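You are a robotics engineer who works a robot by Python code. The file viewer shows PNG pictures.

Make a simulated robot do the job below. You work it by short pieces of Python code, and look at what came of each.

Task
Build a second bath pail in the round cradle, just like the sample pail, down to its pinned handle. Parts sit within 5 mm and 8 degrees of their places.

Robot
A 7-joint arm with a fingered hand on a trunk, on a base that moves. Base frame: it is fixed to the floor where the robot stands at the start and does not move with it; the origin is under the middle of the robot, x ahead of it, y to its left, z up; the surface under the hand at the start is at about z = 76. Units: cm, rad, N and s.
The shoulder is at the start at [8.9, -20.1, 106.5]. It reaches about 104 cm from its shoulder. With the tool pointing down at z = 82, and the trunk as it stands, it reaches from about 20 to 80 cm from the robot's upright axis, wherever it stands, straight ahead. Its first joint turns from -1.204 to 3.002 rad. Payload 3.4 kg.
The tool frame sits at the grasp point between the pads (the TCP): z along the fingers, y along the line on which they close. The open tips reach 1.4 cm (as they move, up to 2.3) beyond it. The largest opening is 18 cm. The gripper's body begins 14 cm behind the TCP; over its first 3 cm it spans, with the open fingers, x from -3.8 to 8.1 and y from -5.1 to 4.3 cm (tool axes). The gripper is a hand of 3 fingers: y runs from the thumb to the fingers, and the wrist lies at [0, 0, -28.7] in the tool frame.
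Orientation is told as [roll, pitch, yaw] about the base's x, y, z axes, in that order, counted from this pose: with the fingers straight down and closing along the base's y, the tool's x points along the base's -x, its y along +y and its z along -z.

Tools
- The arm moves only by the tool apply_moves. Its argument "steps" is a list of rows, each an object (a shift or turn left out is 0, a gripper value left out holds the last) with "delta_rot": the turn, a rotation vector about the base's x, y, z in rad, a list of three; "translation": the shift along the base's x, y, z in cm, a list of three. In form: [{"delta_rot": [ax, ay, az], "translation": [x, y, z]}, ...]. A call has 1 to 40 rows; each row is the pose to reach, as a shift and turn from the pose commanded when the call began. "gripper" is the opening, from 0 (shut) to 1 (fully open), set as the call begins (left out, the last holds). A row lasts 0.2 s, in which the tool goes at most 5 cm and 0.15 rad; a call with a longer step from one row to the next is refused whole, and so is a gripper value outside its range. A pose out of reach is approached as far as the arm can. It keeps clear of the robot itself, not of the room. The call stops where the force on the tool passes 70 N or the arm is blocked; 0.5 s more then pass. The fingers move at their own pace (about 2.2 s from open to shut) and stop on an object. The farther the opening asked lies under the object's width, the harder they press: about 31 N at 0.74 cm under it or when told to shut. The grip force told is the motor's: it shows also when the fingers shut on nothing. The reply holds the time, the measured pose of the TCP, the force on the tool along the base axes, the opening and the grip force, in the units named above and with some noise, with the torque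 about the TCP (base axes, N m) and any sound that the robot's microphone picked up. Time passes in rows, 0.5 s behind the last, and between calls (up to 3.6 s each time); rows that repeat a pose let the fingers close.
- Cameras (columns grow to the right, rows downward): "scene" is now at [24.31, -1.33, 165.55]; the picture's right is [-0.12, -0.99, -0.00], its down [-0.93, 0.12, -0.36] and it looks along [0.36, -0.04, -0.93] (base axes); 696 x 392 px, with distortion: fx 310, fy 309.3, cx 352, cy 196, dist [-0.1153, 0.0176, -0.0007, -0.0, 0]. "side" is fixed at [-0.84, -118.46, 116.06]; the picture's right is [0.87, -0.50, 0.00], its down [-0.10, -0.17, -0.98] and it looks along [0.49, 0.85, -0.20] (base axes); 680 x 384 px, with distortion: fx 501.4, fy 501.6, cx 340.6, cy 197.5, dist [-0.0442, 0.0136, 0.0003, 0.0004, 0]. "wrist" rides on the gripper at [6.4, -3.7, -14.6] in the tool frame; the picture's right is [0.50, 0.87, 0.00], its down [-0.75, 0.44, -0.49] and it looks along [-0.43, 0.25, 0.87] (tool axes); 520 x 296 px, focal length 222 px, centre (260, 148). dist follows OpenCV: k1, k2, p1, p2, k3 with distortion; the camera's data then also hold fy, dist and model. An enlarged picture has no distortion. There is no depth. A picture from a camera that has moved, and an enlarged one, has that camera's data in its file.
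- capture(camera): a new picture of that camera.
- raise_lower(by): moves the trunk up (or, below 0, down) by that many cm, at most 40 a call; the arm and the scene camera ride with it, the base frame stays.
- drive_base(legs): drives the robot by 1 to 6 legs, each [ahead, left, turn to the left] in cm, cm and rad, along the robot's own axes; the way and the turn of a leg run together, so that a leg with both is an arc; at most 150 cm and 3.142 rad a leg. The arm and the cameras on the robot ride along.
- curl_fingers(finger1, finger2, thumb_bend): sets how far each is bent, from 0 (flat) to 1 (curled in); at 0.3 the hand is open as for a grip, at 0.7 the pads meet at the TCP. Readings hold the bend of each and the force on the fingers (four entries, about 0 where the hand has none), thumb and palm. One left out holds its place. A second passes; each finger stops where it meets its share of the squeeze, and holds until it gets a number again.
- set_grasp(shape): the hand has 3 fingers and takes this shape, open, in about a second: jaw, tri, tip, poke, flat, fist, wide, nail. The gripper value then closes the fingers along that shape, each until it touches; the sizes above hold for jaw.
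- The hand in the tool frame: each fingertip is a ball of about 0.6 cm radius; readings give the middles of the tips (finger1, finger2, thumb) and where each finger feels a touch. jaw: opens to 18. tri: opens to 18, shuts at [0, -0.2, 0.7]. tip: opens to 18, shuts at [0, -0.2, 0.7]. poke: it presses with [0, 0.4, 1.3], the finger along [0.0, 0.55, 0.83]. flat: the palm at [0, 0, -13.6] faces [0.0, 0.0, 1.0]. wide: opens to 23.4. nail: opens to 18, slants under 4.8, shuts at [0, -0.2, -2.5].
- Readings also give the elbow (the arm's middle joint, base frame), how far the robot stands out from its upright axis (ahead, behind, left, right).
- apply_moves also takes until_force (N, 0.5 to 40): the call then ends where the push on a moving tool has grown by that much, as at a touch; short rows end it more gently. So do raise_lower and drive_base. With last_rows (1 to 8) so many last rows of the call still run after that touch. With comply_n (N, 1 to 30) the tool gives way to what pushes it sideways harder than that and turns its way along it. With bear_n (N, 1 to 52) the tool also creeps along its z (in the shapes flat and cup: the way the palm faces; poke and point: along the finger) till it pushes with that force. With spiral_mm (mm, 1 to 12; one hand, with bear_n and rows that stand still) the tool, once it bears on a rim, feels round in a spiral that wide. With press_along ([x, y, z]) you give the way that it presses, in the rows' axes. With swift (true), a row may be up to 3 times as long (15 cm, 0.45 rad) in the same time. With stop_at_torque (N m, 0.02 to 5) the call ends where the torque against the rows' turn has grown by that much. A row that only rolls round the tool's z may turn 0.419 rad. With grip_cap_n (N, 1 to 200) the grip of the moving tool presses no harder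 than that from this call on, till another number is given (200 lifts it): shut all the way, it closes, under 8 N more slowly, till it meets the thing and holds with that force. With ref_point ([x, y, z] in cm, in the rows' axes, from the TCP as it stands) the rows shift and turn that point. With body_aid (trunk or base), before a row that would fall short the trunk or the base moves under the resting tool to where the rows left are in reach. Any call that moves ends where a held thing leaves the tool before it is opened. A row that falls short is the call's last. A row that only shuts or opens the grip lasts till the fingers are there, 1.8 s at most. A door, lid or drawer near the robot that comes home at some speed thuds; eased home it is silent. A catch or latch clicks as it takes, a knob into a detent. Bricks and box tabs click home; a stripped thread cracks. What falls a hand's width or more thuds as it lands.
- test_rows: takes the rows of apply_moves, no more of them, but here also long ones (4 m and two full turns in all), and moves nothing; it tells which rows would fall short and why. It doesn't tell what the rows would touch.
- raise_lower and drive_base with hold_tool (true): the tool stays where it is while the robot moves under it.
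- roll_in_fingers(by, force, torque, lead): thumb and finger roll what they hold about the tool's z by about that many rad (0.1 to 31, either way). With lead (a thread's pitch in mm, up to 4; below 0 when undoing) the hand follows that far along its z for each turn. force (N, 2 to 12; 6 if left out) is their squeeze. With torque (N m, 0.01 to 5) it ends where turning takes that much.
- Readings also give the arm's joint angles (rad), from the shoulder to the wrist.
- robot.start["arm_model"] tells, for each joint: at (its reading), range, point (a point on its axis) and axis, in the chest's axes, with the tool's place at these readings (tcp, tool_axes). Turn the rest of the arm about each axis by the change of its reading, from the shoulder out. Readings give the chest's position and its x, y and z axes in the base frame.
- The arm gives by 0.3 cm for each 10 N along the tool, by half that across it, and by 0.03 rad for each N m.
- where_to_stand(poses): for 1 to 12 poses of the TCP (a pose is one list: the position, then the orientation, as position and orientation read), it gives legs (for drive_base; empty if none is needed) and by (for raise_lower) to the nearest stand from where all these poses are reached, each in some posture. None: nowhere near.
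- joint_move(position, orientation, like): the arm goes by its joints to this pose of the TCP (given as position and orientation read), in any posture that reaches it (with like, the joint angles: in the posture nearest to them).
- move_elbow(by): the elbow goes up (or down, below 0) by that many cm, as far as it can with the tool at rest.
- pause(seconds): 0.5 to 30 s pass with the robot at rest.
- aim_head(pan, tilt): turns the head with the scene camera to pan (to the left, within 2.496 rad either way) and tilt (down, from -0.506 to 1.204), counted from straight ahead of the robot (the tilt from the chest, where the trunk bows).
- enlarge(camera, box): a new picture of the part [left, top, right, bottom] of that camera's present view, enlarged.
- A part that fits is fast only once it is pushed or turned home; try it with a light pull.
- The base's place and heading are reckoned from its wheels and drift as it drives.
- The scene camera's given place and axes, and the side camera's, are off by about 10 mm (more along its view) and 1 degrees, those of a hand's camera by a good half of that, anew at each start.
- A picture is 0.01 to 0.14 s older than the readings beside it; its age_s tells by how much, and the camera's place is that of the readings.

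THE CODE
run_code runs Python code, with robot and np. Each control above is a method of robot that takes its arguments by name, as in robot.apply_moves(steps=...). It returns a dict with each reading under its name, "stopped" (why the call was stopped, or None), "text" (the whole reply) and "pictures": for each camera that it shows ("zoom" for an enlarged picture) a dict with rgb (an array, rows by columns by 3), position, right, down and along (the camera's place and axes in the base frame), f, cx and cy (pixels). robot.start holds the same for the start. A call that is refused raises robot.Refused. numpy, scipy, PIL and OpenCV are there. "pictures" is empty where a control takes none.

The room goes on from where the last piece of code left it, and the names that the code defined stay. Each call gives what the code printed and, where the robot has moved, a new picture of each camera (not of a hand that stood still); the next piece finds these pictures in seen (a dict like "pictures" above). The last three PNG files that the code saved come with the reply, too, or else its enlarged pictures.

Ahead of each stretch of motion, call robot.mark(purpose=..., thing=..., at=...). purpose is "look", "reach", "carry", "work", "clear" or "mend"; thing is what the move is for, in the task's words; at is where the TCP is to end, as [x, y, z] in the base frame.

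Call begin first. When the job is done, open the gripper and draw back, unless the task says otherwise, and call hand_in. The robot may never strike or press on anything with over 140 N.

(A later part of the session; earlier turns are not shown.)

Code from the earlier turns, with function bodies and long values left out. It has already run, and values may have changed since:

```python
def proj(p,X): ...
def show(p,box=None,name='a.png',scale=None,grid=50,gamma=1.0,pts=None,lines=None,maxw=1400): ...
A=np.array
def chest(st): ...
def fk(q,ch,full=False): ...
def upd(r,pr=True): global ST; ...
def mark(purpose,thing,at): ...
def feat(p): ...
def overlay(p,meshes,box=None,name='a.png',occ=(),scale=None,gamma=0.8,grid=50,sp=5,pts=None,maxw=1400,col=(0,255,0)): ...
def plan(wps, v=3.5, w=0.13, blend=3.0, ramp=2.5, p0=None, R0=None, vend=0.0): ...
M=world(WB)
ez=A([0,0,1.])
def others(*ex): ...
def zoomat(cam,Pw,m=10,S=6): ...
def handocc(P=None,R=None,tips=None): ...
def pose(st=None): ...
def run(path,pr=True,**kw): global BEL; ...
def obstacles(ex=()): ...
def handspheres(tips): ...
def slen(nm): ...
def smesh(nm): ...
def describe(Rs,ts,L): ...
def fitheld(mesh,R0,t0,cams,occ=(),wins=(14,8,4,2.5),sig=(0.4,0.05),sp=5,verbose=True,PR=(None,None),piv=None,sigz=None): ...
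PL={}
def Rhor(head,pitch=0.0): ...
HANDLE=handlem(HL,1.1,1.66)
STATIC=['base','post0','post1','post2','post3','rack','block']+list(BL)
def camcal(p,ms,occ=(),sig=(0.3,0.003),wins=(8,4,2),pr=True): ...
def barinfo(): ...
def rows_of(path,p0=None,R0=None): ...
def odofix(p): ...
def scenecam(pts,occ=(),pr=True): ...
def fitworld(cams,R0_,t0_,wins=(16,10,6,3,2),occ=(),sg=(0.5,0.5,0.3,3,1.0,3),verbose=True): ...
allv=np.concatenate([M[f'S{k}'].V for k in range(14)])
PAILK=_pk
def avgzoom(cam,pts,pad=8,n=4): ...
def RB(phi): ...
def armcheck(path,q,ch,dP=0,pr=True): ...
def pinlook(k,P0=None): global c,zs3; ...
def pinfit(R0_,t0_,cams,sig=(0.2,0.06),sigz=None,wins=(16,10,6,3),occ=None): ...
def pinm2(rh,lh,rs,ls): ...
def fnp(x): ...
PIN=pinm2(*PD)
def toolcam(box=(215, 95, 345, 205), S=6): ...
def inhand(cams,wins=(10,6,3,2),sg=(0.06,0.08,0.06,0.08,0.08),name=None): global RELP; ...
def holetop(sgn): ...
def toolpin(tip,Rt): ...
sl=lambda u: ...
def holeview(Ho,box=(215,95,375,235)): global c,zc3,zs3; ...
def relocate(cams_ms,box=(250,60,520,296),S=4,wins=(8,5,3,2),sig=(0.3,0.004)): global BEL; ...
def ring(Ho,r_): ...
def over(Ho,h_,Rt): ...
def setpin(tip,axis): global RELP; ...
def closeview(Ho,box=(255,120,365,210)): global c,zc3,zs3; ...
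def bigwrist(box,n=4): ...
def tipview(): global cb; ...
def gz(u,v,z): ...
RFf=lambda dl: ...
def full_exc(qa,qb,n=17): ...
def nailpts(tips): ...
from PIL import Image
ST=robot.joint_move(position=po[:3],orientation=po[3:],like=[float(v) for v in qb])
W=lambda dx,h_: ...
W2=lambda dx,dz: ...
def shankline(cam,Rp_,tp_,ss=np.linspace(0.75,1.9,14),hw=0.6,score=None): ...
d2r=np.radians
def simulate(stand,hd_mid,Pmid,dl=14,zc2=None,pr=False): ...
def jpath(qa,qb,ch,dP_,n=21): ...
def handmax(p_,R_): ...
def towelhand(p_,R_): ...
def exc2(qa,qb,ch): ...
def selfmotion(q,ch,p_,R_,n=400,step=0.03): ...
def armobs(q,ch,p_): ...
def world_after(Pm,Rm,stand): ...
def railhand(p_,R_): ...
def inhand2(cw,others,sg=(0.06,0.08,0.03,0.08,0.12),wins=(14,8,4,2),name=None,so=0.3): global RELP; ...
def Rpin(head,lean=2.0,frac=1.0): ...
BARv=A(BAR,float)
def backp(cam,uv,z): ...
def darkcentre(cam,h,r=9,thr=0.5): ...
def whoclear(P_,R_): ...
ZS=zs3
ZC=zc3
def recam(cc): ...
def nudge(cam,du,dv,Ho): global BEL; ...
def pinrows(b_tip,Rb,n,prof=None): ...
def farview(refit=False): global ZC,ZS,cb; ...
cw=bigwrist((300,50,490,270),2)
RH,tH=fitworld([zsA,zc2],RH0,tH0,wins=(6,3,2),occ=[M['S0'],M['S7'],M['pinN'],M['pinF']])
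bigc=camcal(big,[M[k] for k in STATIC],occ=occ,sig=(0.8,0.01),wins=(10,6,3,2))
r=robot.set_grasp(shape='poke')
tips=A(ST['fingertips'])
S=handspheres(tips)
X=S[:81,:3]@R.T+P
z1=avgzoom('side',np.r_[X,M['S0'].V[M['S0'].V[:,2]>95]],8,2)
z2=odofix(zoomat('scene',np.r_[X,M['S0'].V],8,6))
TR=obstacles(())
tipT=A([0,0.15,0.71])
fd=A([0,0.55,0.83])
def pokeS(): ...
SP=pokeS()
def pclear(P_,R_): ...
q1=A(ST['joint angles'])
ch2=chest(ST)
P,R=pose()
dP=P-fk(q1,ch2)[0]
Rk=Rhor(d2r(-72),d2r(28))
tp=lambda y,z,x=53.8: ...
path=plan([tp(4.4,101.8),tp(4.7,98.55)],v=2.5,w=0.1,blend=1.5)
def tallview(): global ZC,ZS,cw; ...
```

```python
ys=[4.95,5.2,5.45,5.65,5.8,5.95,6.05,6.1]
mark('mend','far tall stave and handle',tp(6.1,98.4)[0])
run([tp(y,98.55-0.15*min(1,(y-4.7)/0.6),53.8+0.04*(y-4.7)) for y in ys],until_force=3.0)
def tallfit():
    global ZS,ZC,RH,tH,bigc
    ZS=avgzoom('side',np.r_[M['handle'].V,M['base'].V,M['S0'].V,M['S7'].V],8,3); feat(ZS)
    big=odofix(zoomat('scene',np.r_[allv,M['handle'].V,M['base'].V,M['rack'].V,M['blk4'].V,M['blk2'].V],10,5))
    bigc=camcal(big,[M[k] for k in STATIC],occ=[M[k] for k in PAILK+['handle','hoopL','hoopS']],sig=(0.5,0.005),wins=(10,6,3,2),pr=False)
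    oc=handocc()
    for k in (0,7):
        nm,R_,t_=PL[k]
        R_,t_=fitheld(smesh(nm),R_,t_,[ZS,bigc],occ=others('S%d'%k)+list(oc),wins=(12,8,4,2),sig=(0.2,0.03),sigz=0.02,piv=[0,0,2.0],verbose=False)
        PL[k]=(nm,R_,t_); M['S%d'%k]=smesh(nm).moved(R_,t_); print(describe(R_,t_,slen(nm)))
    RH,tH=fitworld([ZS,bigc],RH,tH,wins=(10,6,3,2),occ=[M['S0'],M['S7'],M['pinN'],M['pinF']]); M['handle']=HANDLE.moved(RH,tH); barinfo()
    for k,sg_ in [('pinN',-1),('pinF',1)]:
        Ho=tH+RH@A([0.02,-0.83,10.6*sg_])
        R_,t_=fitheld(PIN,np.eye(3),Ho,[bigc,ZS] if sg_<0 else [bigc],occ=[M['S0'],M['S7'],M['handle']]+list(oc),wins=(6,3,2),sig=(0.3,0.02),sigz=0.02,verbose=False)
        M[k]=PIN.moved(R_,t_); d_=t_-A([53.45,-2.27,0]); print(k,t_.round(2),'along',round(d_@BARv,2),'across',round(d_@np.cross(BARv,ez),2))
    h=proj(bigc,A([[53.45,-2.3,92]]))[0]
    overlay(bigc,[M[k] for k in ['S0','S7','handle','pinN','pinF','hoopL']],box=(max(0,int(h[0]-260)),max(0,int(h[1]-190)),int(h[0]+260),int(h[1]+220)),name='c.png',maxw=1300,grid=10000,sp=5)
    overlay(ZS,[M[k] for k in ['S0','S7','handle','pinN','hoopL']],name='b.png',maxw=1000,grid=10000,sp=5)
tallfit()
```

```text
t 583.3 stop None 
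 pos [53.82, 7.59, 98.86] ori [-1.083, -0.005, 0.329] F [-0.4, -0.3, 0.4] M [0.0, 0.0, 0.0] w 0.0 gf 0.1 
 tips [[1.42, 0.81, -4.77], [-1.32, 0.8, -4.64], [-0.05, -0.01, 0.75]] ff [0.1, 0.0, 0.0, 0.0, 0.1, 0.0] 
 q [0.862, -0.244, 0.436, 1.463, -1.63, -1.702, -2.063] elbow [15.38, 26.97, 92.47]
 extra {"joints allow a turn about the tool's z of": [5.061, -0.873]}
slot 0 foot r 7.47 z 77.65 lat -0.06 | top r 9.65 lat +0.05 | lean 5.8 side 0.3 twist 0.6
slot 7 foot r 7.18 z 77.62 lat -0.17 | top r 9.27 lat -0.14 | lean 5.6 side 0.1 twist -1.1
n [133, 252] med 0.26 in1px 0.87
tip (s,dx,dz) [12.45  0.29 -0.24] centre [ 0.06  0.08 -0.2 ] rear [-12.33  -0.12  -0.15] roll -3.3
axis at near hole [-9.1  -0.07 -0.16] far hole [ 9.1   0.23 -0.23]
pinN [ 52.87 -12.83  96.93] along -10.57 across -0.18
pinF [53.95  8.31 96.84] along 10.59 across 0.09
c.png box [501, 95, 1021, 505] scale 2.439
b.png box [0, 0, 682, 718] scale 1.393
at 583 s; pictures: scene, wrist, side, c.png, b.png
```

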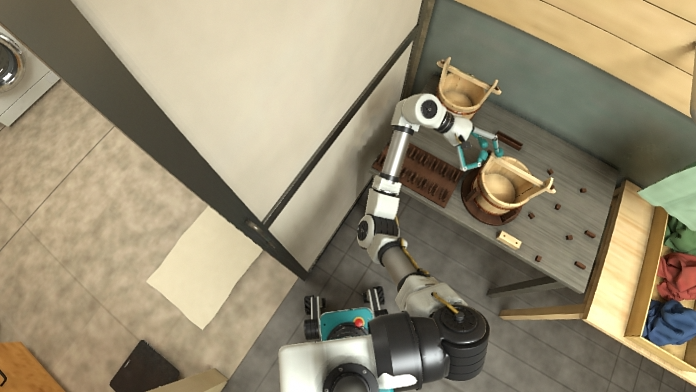

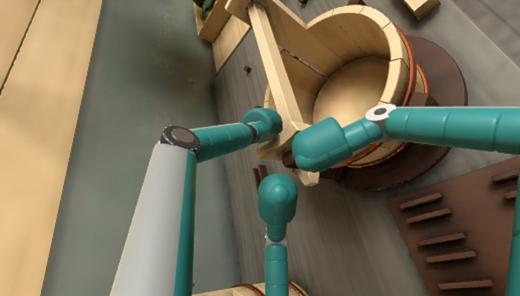

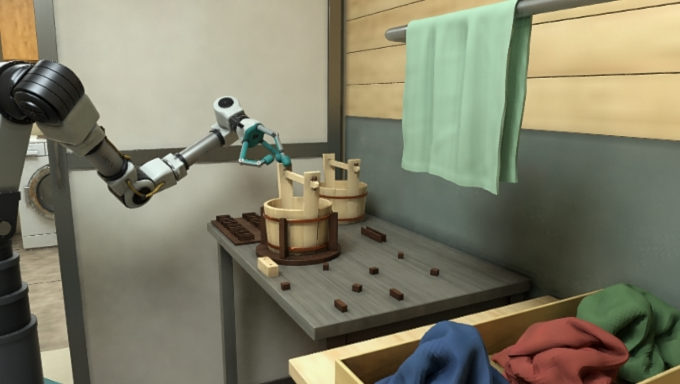

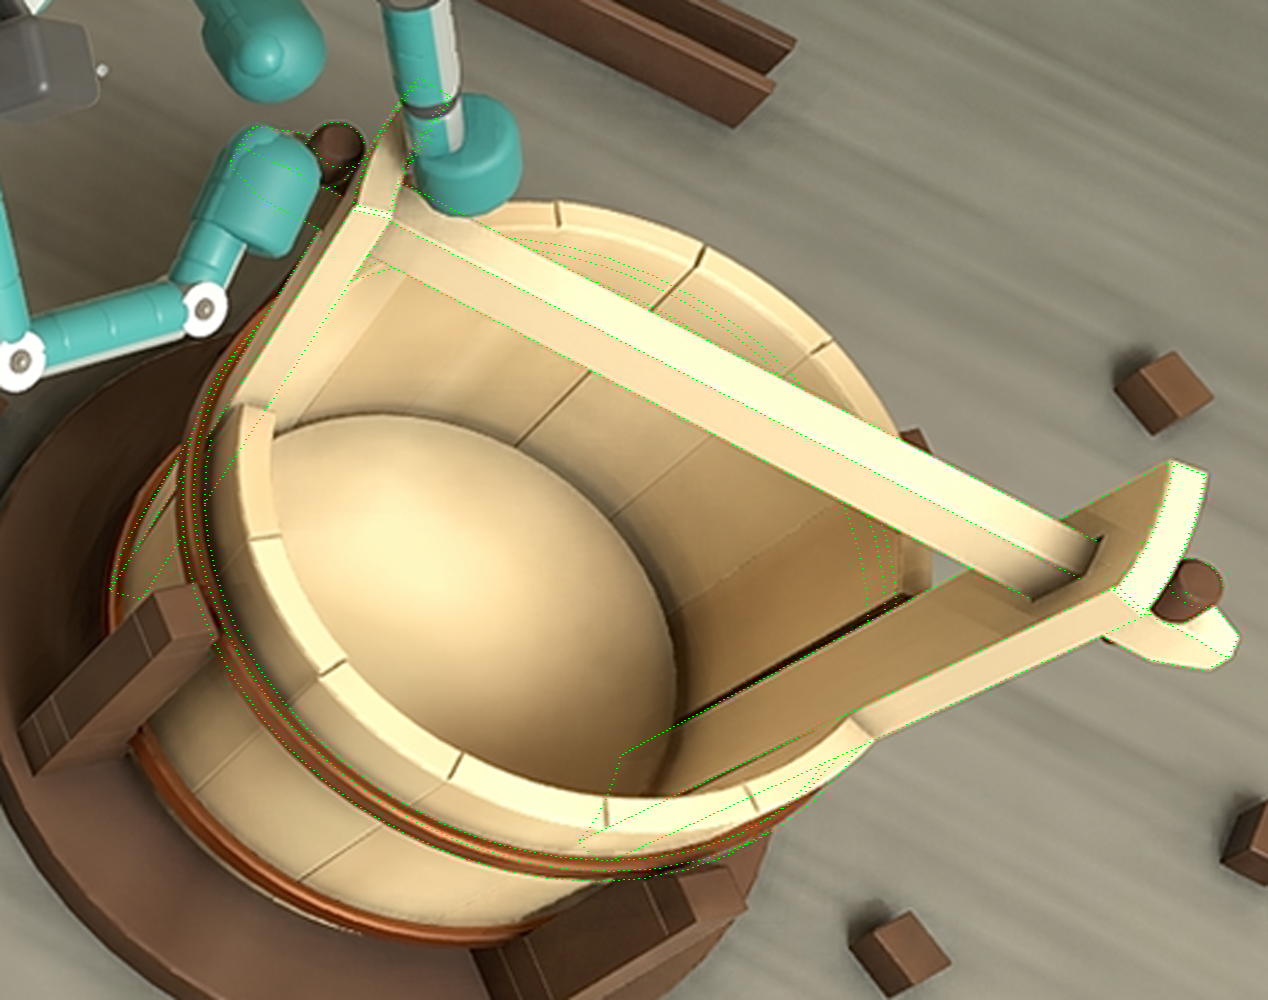

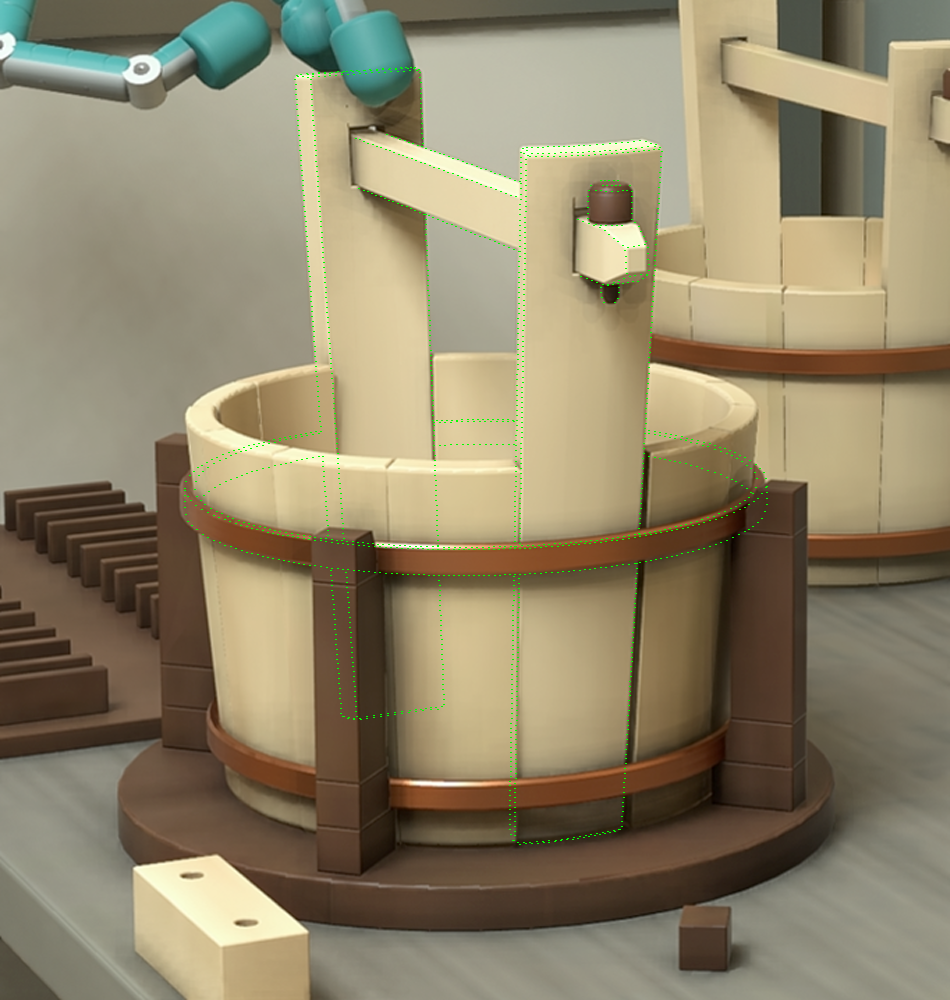

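```python
TR=obstacles(())
P,R=pose(); q1=A(ST['joint angles']); ch2=chest(ST); dP=P-fk(q1,ch2)[0]
Rend=Rhor(d2r(-40),d2r(15)); Pend=A([50,21,114.])
first=[tp(5.8,98.42,53.84),tp(5.45,98.7,53.83),tp(5.2,99.6,53.82),tp(5.2,101.2,53.82)]
path=first+plan([tp(6.5,106,53.6),(Pend,Rend)],v=3.5,w=0.12,blend=3,p0=first[-1][0],R0=first[-1][1],ramp=1.0)
print(len(path),[pclear(*p_)[0] for p_ in path]); Q_=armcheck(path,q1,ch2,dP); print([armobs(q,ch2,p_) for q,(p_,R_) in zip(Q_,path)][::3])
print(np.round([np.linalg.norm(b[0]-a[0]) for a,b in zip(path[:-1],path[1:])],1))
t=robot.test_rows(steps=rows_of(path))['text']; print(t.split('\n')[0])
ok='every row is in reach' in t and min(pclear(*p_)[0] for p_ in path[3:])>1 and min(armobs(q,ch2,p_)[0] for q,(p_,R_) in zip(Q_,path))>8 and max(armobs(q,ch2,p_)[3] for q,(p_,R_) in zip(Q_,path))<46
if ok:
    mark('clear','bath pail',Pend)
    run(path)
    r=robot.set_grasp(shape='jaw'); upd(r)
```

```text
12 [np.float64(0.17), np.float64(0.61), np.float64(1.23), np.float64(2.26), np.float64(3.44), np.float64(6.16), np.float64(8.1), np.float64(10.14), np.float64(12.52), np.float64(15.09), np.float64(17.79), np.float64(19.17)]
towel/rail min [62.9 55.2] at [2 3] end q [ 0.81 -0.3  -0.05  1.74 -1.55 -1.65 -2.48] margin 0.1
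[(np.float64(17.4), 'railN41', np.float64(16.6), np.float64(38.2)), (np.float64(18.6), 'railN40', np.float64(17.5), np.float64(37.6)), (np.float64(22.1), 'railN41', np.float64(20.4), np.float64(41.2)), (np.float64(24.1), 'rack', np.float64(21.3), np.float64(46.1))]
[0.4 0.9 1.6 1.6 3.1 3.  2.9 2.9 2.9 2.9 1.5]
every row is in reach
at 583 s; pictures: scene, wrist, side
```

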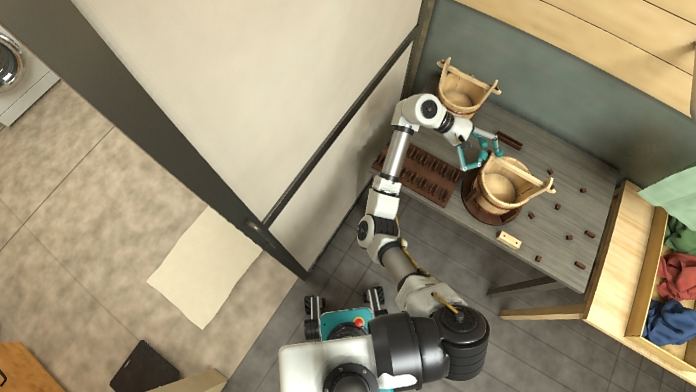

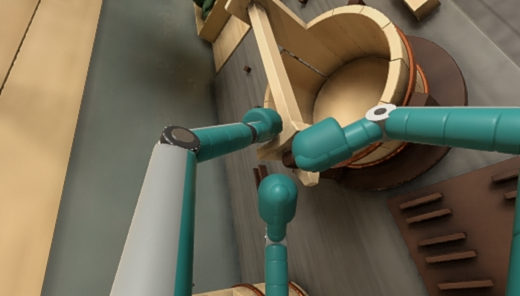

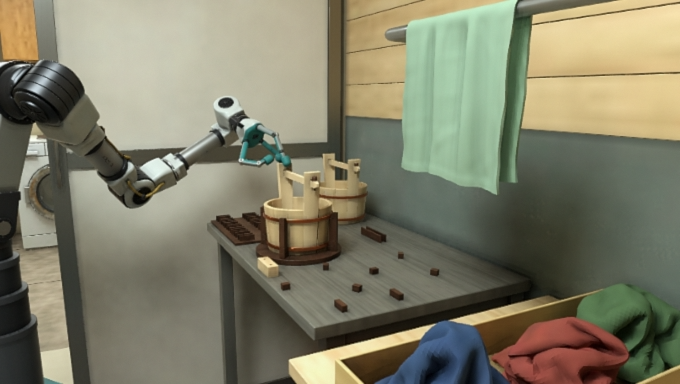

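```python
Rend=Rhor(d2r(-35),d2r(8)); Pend=A([49,16,116.])
path=first+plan([tp(6.0,106,53.6),(Pend,Rend)],v=3.5,w=0.12,blend=3,p0=first[-1][0],R0=first[-1][1],ramp=1.0)
print(len(path),[pclear(*p_)[0] for p_ in path]); Q_=armcheck(path,q1,ch2,dP); AO=[armobs(q,ch2,p_) for q,(p_,R_) in zip(Q_,path)]; print(min(a[0] for a in AO),max(a[3] for a in AO))
t=robot.test_rows(steps=rows_of(path))['text']; print(t.split('\n')[0])
ok='every row is in reach' in t and min(pclear(*p_)[0] for p_ in path[3:])>1 and min(a[0] for a in AO)>8 and max(a[3] for a in AO)<46
if ok:
    mark('clear','bath pail',Pend)
    run(path)
    r=robot.set_grasp(shape='jaw'); upd(r)
```

```text
13 [np.float64(0.17), np.float64(0.61), np.float64(1.23), np.float64(2.26), np.float64(3.55), np.float64(6.41), np.float64(8.19), np.float64(9.79), np.float64(11.52), np.float64(13.35), np.float64(15.26), np.float64(17.23), np.float64(18.21)]
towel/rail min [62.9 55.2] at [2 4] end q [ 0.69 -0.3  -0.03  1.97 -1.53 -1.45 -2.62] margin 0.1
17.4 41.8
every row is in reach
t 586.3 stop None 
 pos [48.85, 16.74, 116.12] ori [-1.431, -0.004, 0.979] F [-0.5, 0.1, -0.4] M [0.03, 0.03, 0.01] w 0.0 gf 0.1 
 tips [[1.42, 0.81, -4.77], [-1.32, 0.8, -4.64], [-0.05, -0.01, 0.75]] ff [0.0, 0.0, 0.1, 0.0, 0.0, 0.0] 
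 q [0.686, -0.171, -0.129, 1.995, -1.438, -1.574, -2.618] elbow [12.65, 23.21, 88.41]
 extra {"joints allow a turn about the tool's z of": [5.585, -0.349]}
t 587.2 stop None 
 pos [48.98, 16.8, 116.1] ori [-1.431, -0.004, 0.975] F [-0.6, 0.2, -0.3] M [0.01, -0.01, -0.03] w 17.57 gf 0.1 
 tips [[7.87, 4.51, 0.82], [-7.95, 4.61, 0.76], [0.03, -9.57, 0.73]] ff [0.0, 0.0, 0.0, 0.1, 0.0, 0.0] 
 q [0.684, -0.171, -0.129, 1.997, -1.44, -1.574, -2.616] elbow [12.88, 23.38, 88.13]
at 587 s; pictures: scene, wrist, side
```

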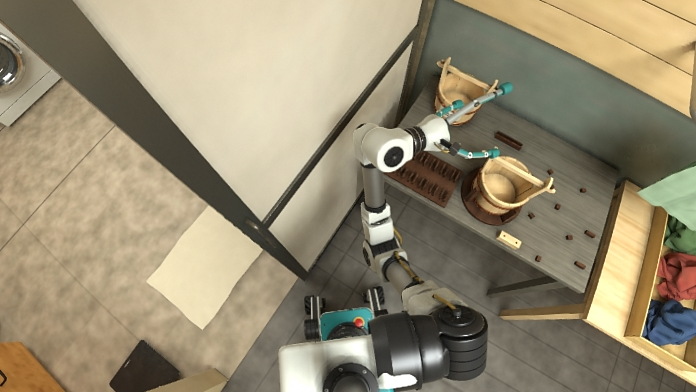

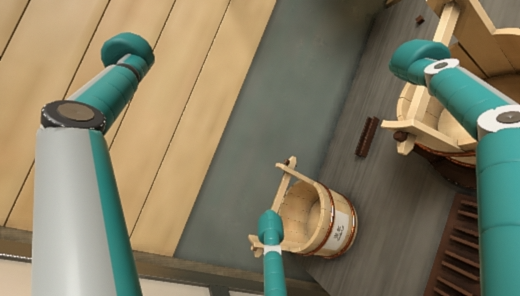

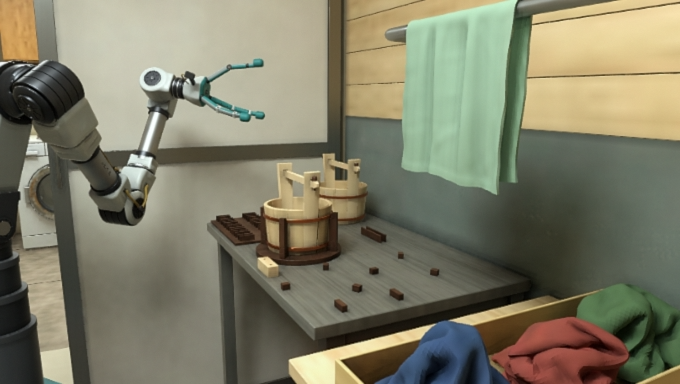

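```python
tallfit()
for k in range(14):
    if k in (0,7): continue
    nm,R_,t_=PL[k]
    R_,t_=fitheld(smesh(nm),R_,t_,[ZS,bigc],occ=others('S%d'%k)+list(handocc()),wins=(8,4,2),sig=(0.08,0.025),sigz=0.02,piv=[0,0,2.0],verbose=False)
    PL[k]=(nm,R_,t_); M['S%d'%k]=smesh(nm).moved(R_,t_); print(describe(R_,t_,slen(nm)))
for nm in ['hoopS','hoopL','disc']:
    R_,t_=fitheld(M[nm],np.eye(3),np.zeros(3),[ZS,bigc],occ=others(nm),wins=(7,4,2),sig=(0.3,0.01),piv=list(M[nm].V.mean(0)),verbose=False)
    c_=M[nm].V.mean(0); print(nm,'off axis',((R_@c_+t_)[:2]-[53.45,-2.27]).round(2),'z',(R_@c_+t_)[2].round(2),'tilt',np.degrees(np.arccos(min(1,R_[2,2]))).round(1))
now=robot.capture(camera='side')['pictures']['side']['rgb']
Image.fromarray(np.vstack([robot.start['pictures']['side']['rgb'],now])).resize((1190,1344)).save('a.png')
```

```text
slot 0 foot r 7.48 z 77.64 lat -0.10 | top r 9.66 lat +0.07 | lean 5.8 side 0.4 twist 0.9
slot 7 foot r 7.17 z 77.62 lat -0.16 | top r 9.27 lat -0.14 | lean 5.6 side 0.1 twist -1.1
n [132, 254] med 0.28 in1px 0.90
tip (s,dx,dz) [12.51  0.34 -0.29] centre [ 0.12  0.08 -0.18] rear [-12.27  -0.18  -0.07] roll -3.2
axis at near hole [-9.1  -0.11 -0.1 ] far hole [ 9.1   0.27 -0.26]
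pinN [ 52.86 -12.83  96.96] along -10.57 across -0.18
Traceback (most recent call last):
  File "code387", line 1, in <module>
    tallfit()
    ~~~~~~~^^
  File "code384", line 17, in tallfit
    R_,t_=fitheld(PIN,np.eye(3),Ho,[bigc,ZS] if sg_<0 else [bigc],occ=[M['S0'],M['S7'],M['handle']]+list(oc),wins=(6,3,2),sig=(0.3,0.02),sigz=0.02,verbose=False)
          ~~~~~~~^^^^^^^^^^^^^^^^^^^^^^^^^^^^^^^^^^^^^^^^^^^^^^^^^^^^^^^^^^^^^^^^^^^^^^^^^^^^^^^^^^^^^^^^^^^^^^^^^^^^^^^^^^^^^^^^^^^^^^^^^^^^^^^^^^^^^^^^^^^^^^^^
ValueError: need at least one array to concatenate
at 587 s; pictures: 3330_zoom.png, 3331_zoom.png, 3332_zoom.png
```

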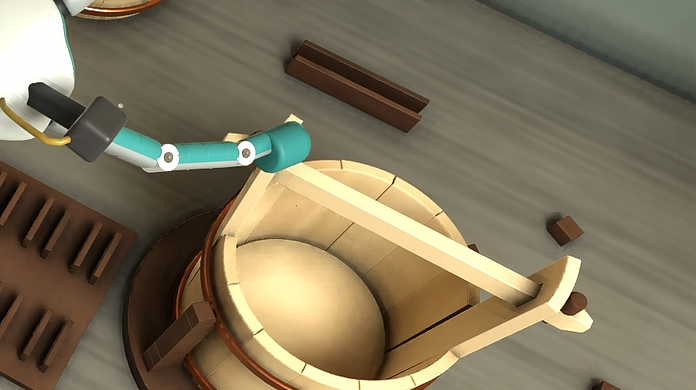

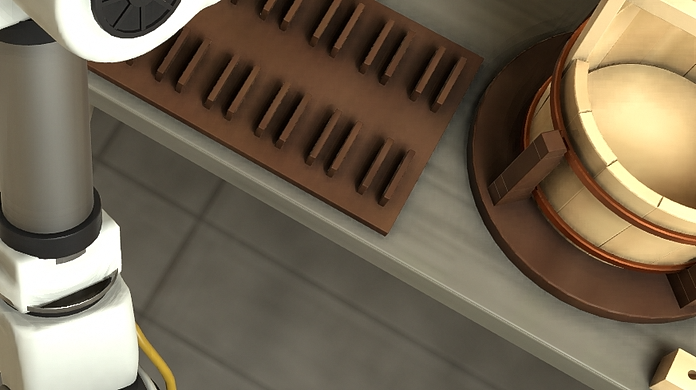

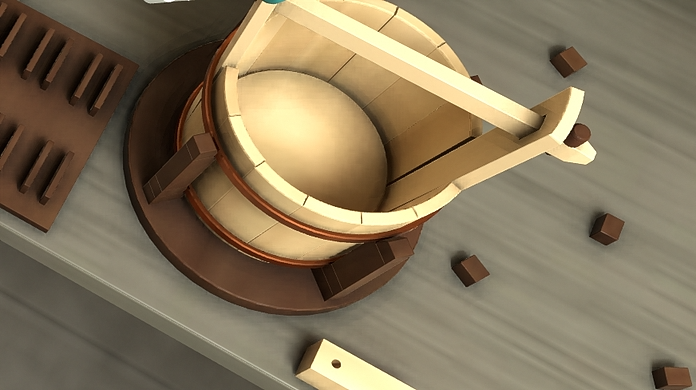

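```python
for k in range(14):
    if k in (0,7): continue
    nm,R_,t_=PL[k]
    try:
        R_,t_=fitheld(smesh(nm),R_,t_,[ZS,bigc],occ=others('S%d'%k)+list(handocc()),wins=(8,4,2),sig=(0.08,0.025),sigz=0.02,piv=[0,0,2.0],verbose=False)
        PL[k]=(nm,R_,t_); M['S%d'%k]=smesh(nm).moved(R_,t_); print(describe(R_,t_,slen(nm)))
    except Exception as e: print(k,e)
for nm in ['hoopS','hoopL','disc']:
    R_,t_=fitheld(M[nm],np.eye(3),np.zeros(3),[ZS,bigc],occ=others(nm),wins=(7,4,2),sig=(0.3,0.01),piv=list(M[nm].V.mean(0)),verbose=False)
    c_=M[nm].V.mean(0); print(nm,'off axis',((R_@c_+t_)[:2]-[53.45,-2.27]).round(2),'z',(R_@c_+t_)[2].round(2),'tilt',np.degrees(np.arccos(min(1,R_[2,2]))).round(1))
cw=bigwrist((370,100,470,175),2); show(cw,name='c.png',maxw=900,grid=10000,gamma=0.8)
show(ZS,name='b.png',maxw=900,grid=10000)
now=robot.capture(camera='side')['pictures']['side']['rgb']
Image.fromarray(np.vstack([robot.start['pictures']['side']['rgb'],now])).resize((1190,1344)).save('a.png')
```

```text
slot 1 foot r 7.62 z 77.60 lat -0.02 | top r 8.44 lat +0.03 | lean 4.0 side 0.2 twist -0.3
slot 2 foot r 7.45 z 77.63 lat +0.03 | top r 8.45 lat -0.01 | lean 4.8 side -0.2 twist 0.6
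slot 3 foot r 7.48 z 77.62 lat -0.18 | top r 8.54 lat -0.09 | lean 5.1 side 0.4 twist 0.2
slot 4 foot r 7.34 z 77.64 lat -0.15 | top r 8.47 lat -0.17 | lean 5.5 side -0.1 twist 0.7
slot 5 foot r 7.24 z 77.62 lat -0.27 | top r 8.40 lat -0.16 | lean 5.6 side 0.5 twist -0.3
slot 6 foot r 7.10 z 77.64 lat -0.17 | top r 8.38 lat -0.17 | lean 6.2 side 0.0 twist -1.1
slot 8 foot r 7.41 z 77.64 lat +0.07 | top r 8.46 lat -0.02 | lean 5.0 side -0.4 twist -1.0
slot 9 foot r 7.39 z 77.62 lat +0.16 | top r 8.39 lat +0.22 | lean 4.8 side 0.3 twist 1.1
slot 10 foot r 7.50 z 77.61 lat +0.10 | top r 8.44 lat +0.23 | lean 4.5 side 0.6 twist -0.1
slot 11 foot r 7.43 z 77.62 lat -0.02 | top r 8.54 lat +0.20 | lean 5.3 side 1.1 twist -0.1
slot 12 foot r 7.55 z 77.54 lat +0.12 | top r 8.52 lat +0.06 | lean 4.7 side -0.3 twist 0.8
slot 13 foot r 7.54 z 77.59 lat +0.07 | top r 8.47 lat +0.08 | lean 4.5 side 0.0 twist 0.1
hoopS off axis [-0.01  0.04] z 79.38 tilt 0.2
hoopL off axis [-0.03  0.14] z 86.81 tilt 0.6
disc off axis [-0.04  0.07] z 79.93 tilt 0.1
c.png box [0, 0, 600, 450] scale 1.500
b.png box [0, 0, 682, 718] scale 1.320
at 587 s; pictures: c.png, b.png, a.png
```

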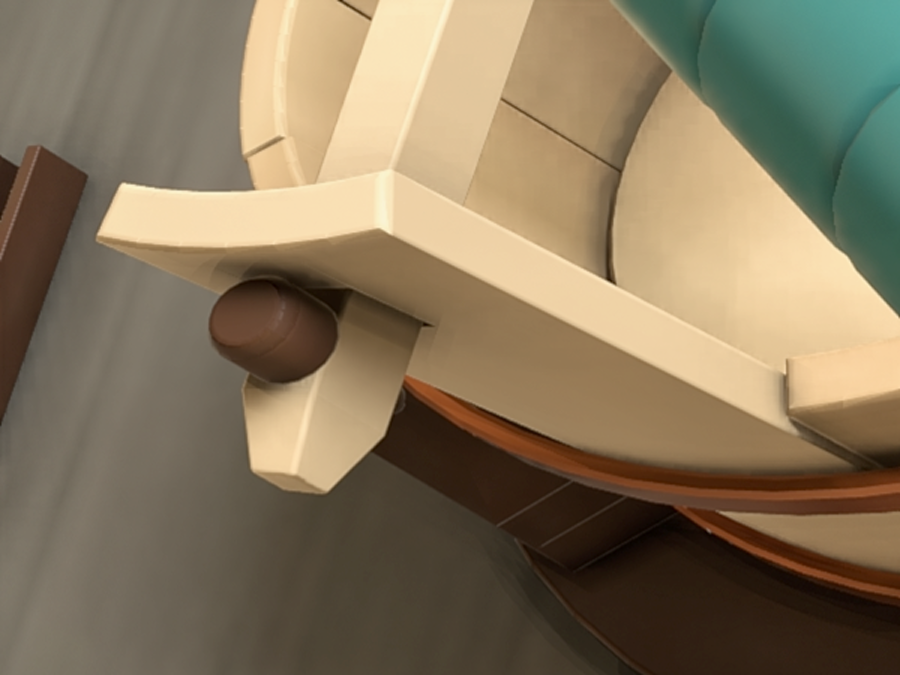

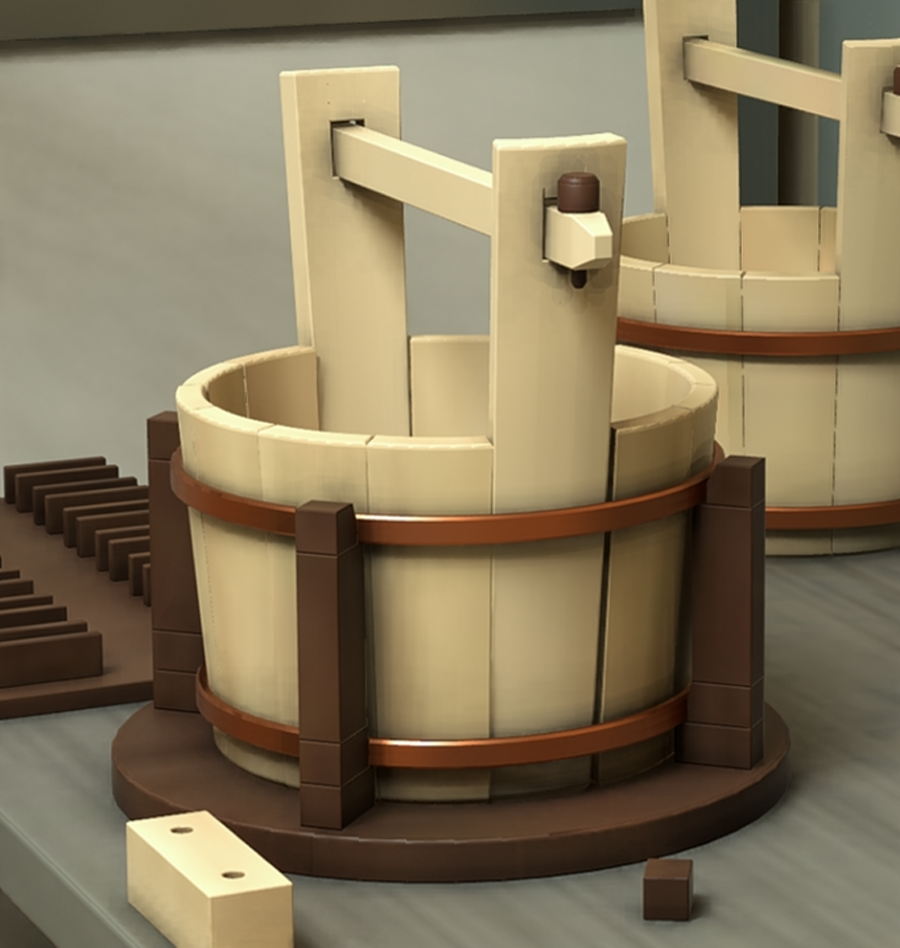

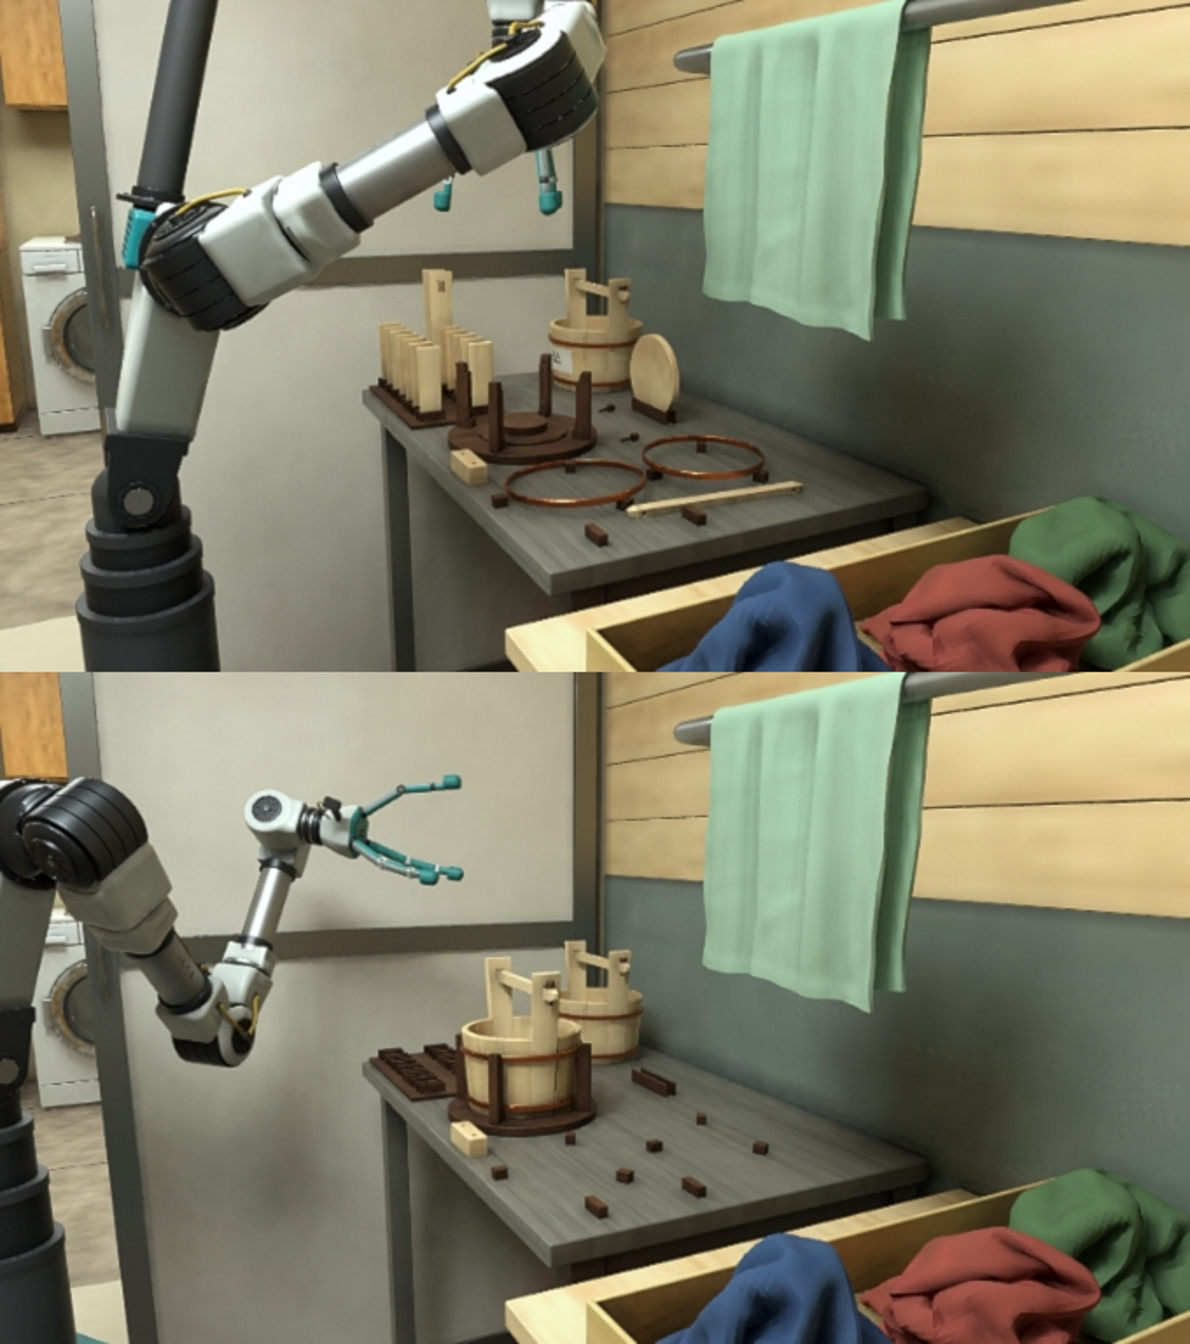

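Request:
hand_in()

```text
Handed in.
```

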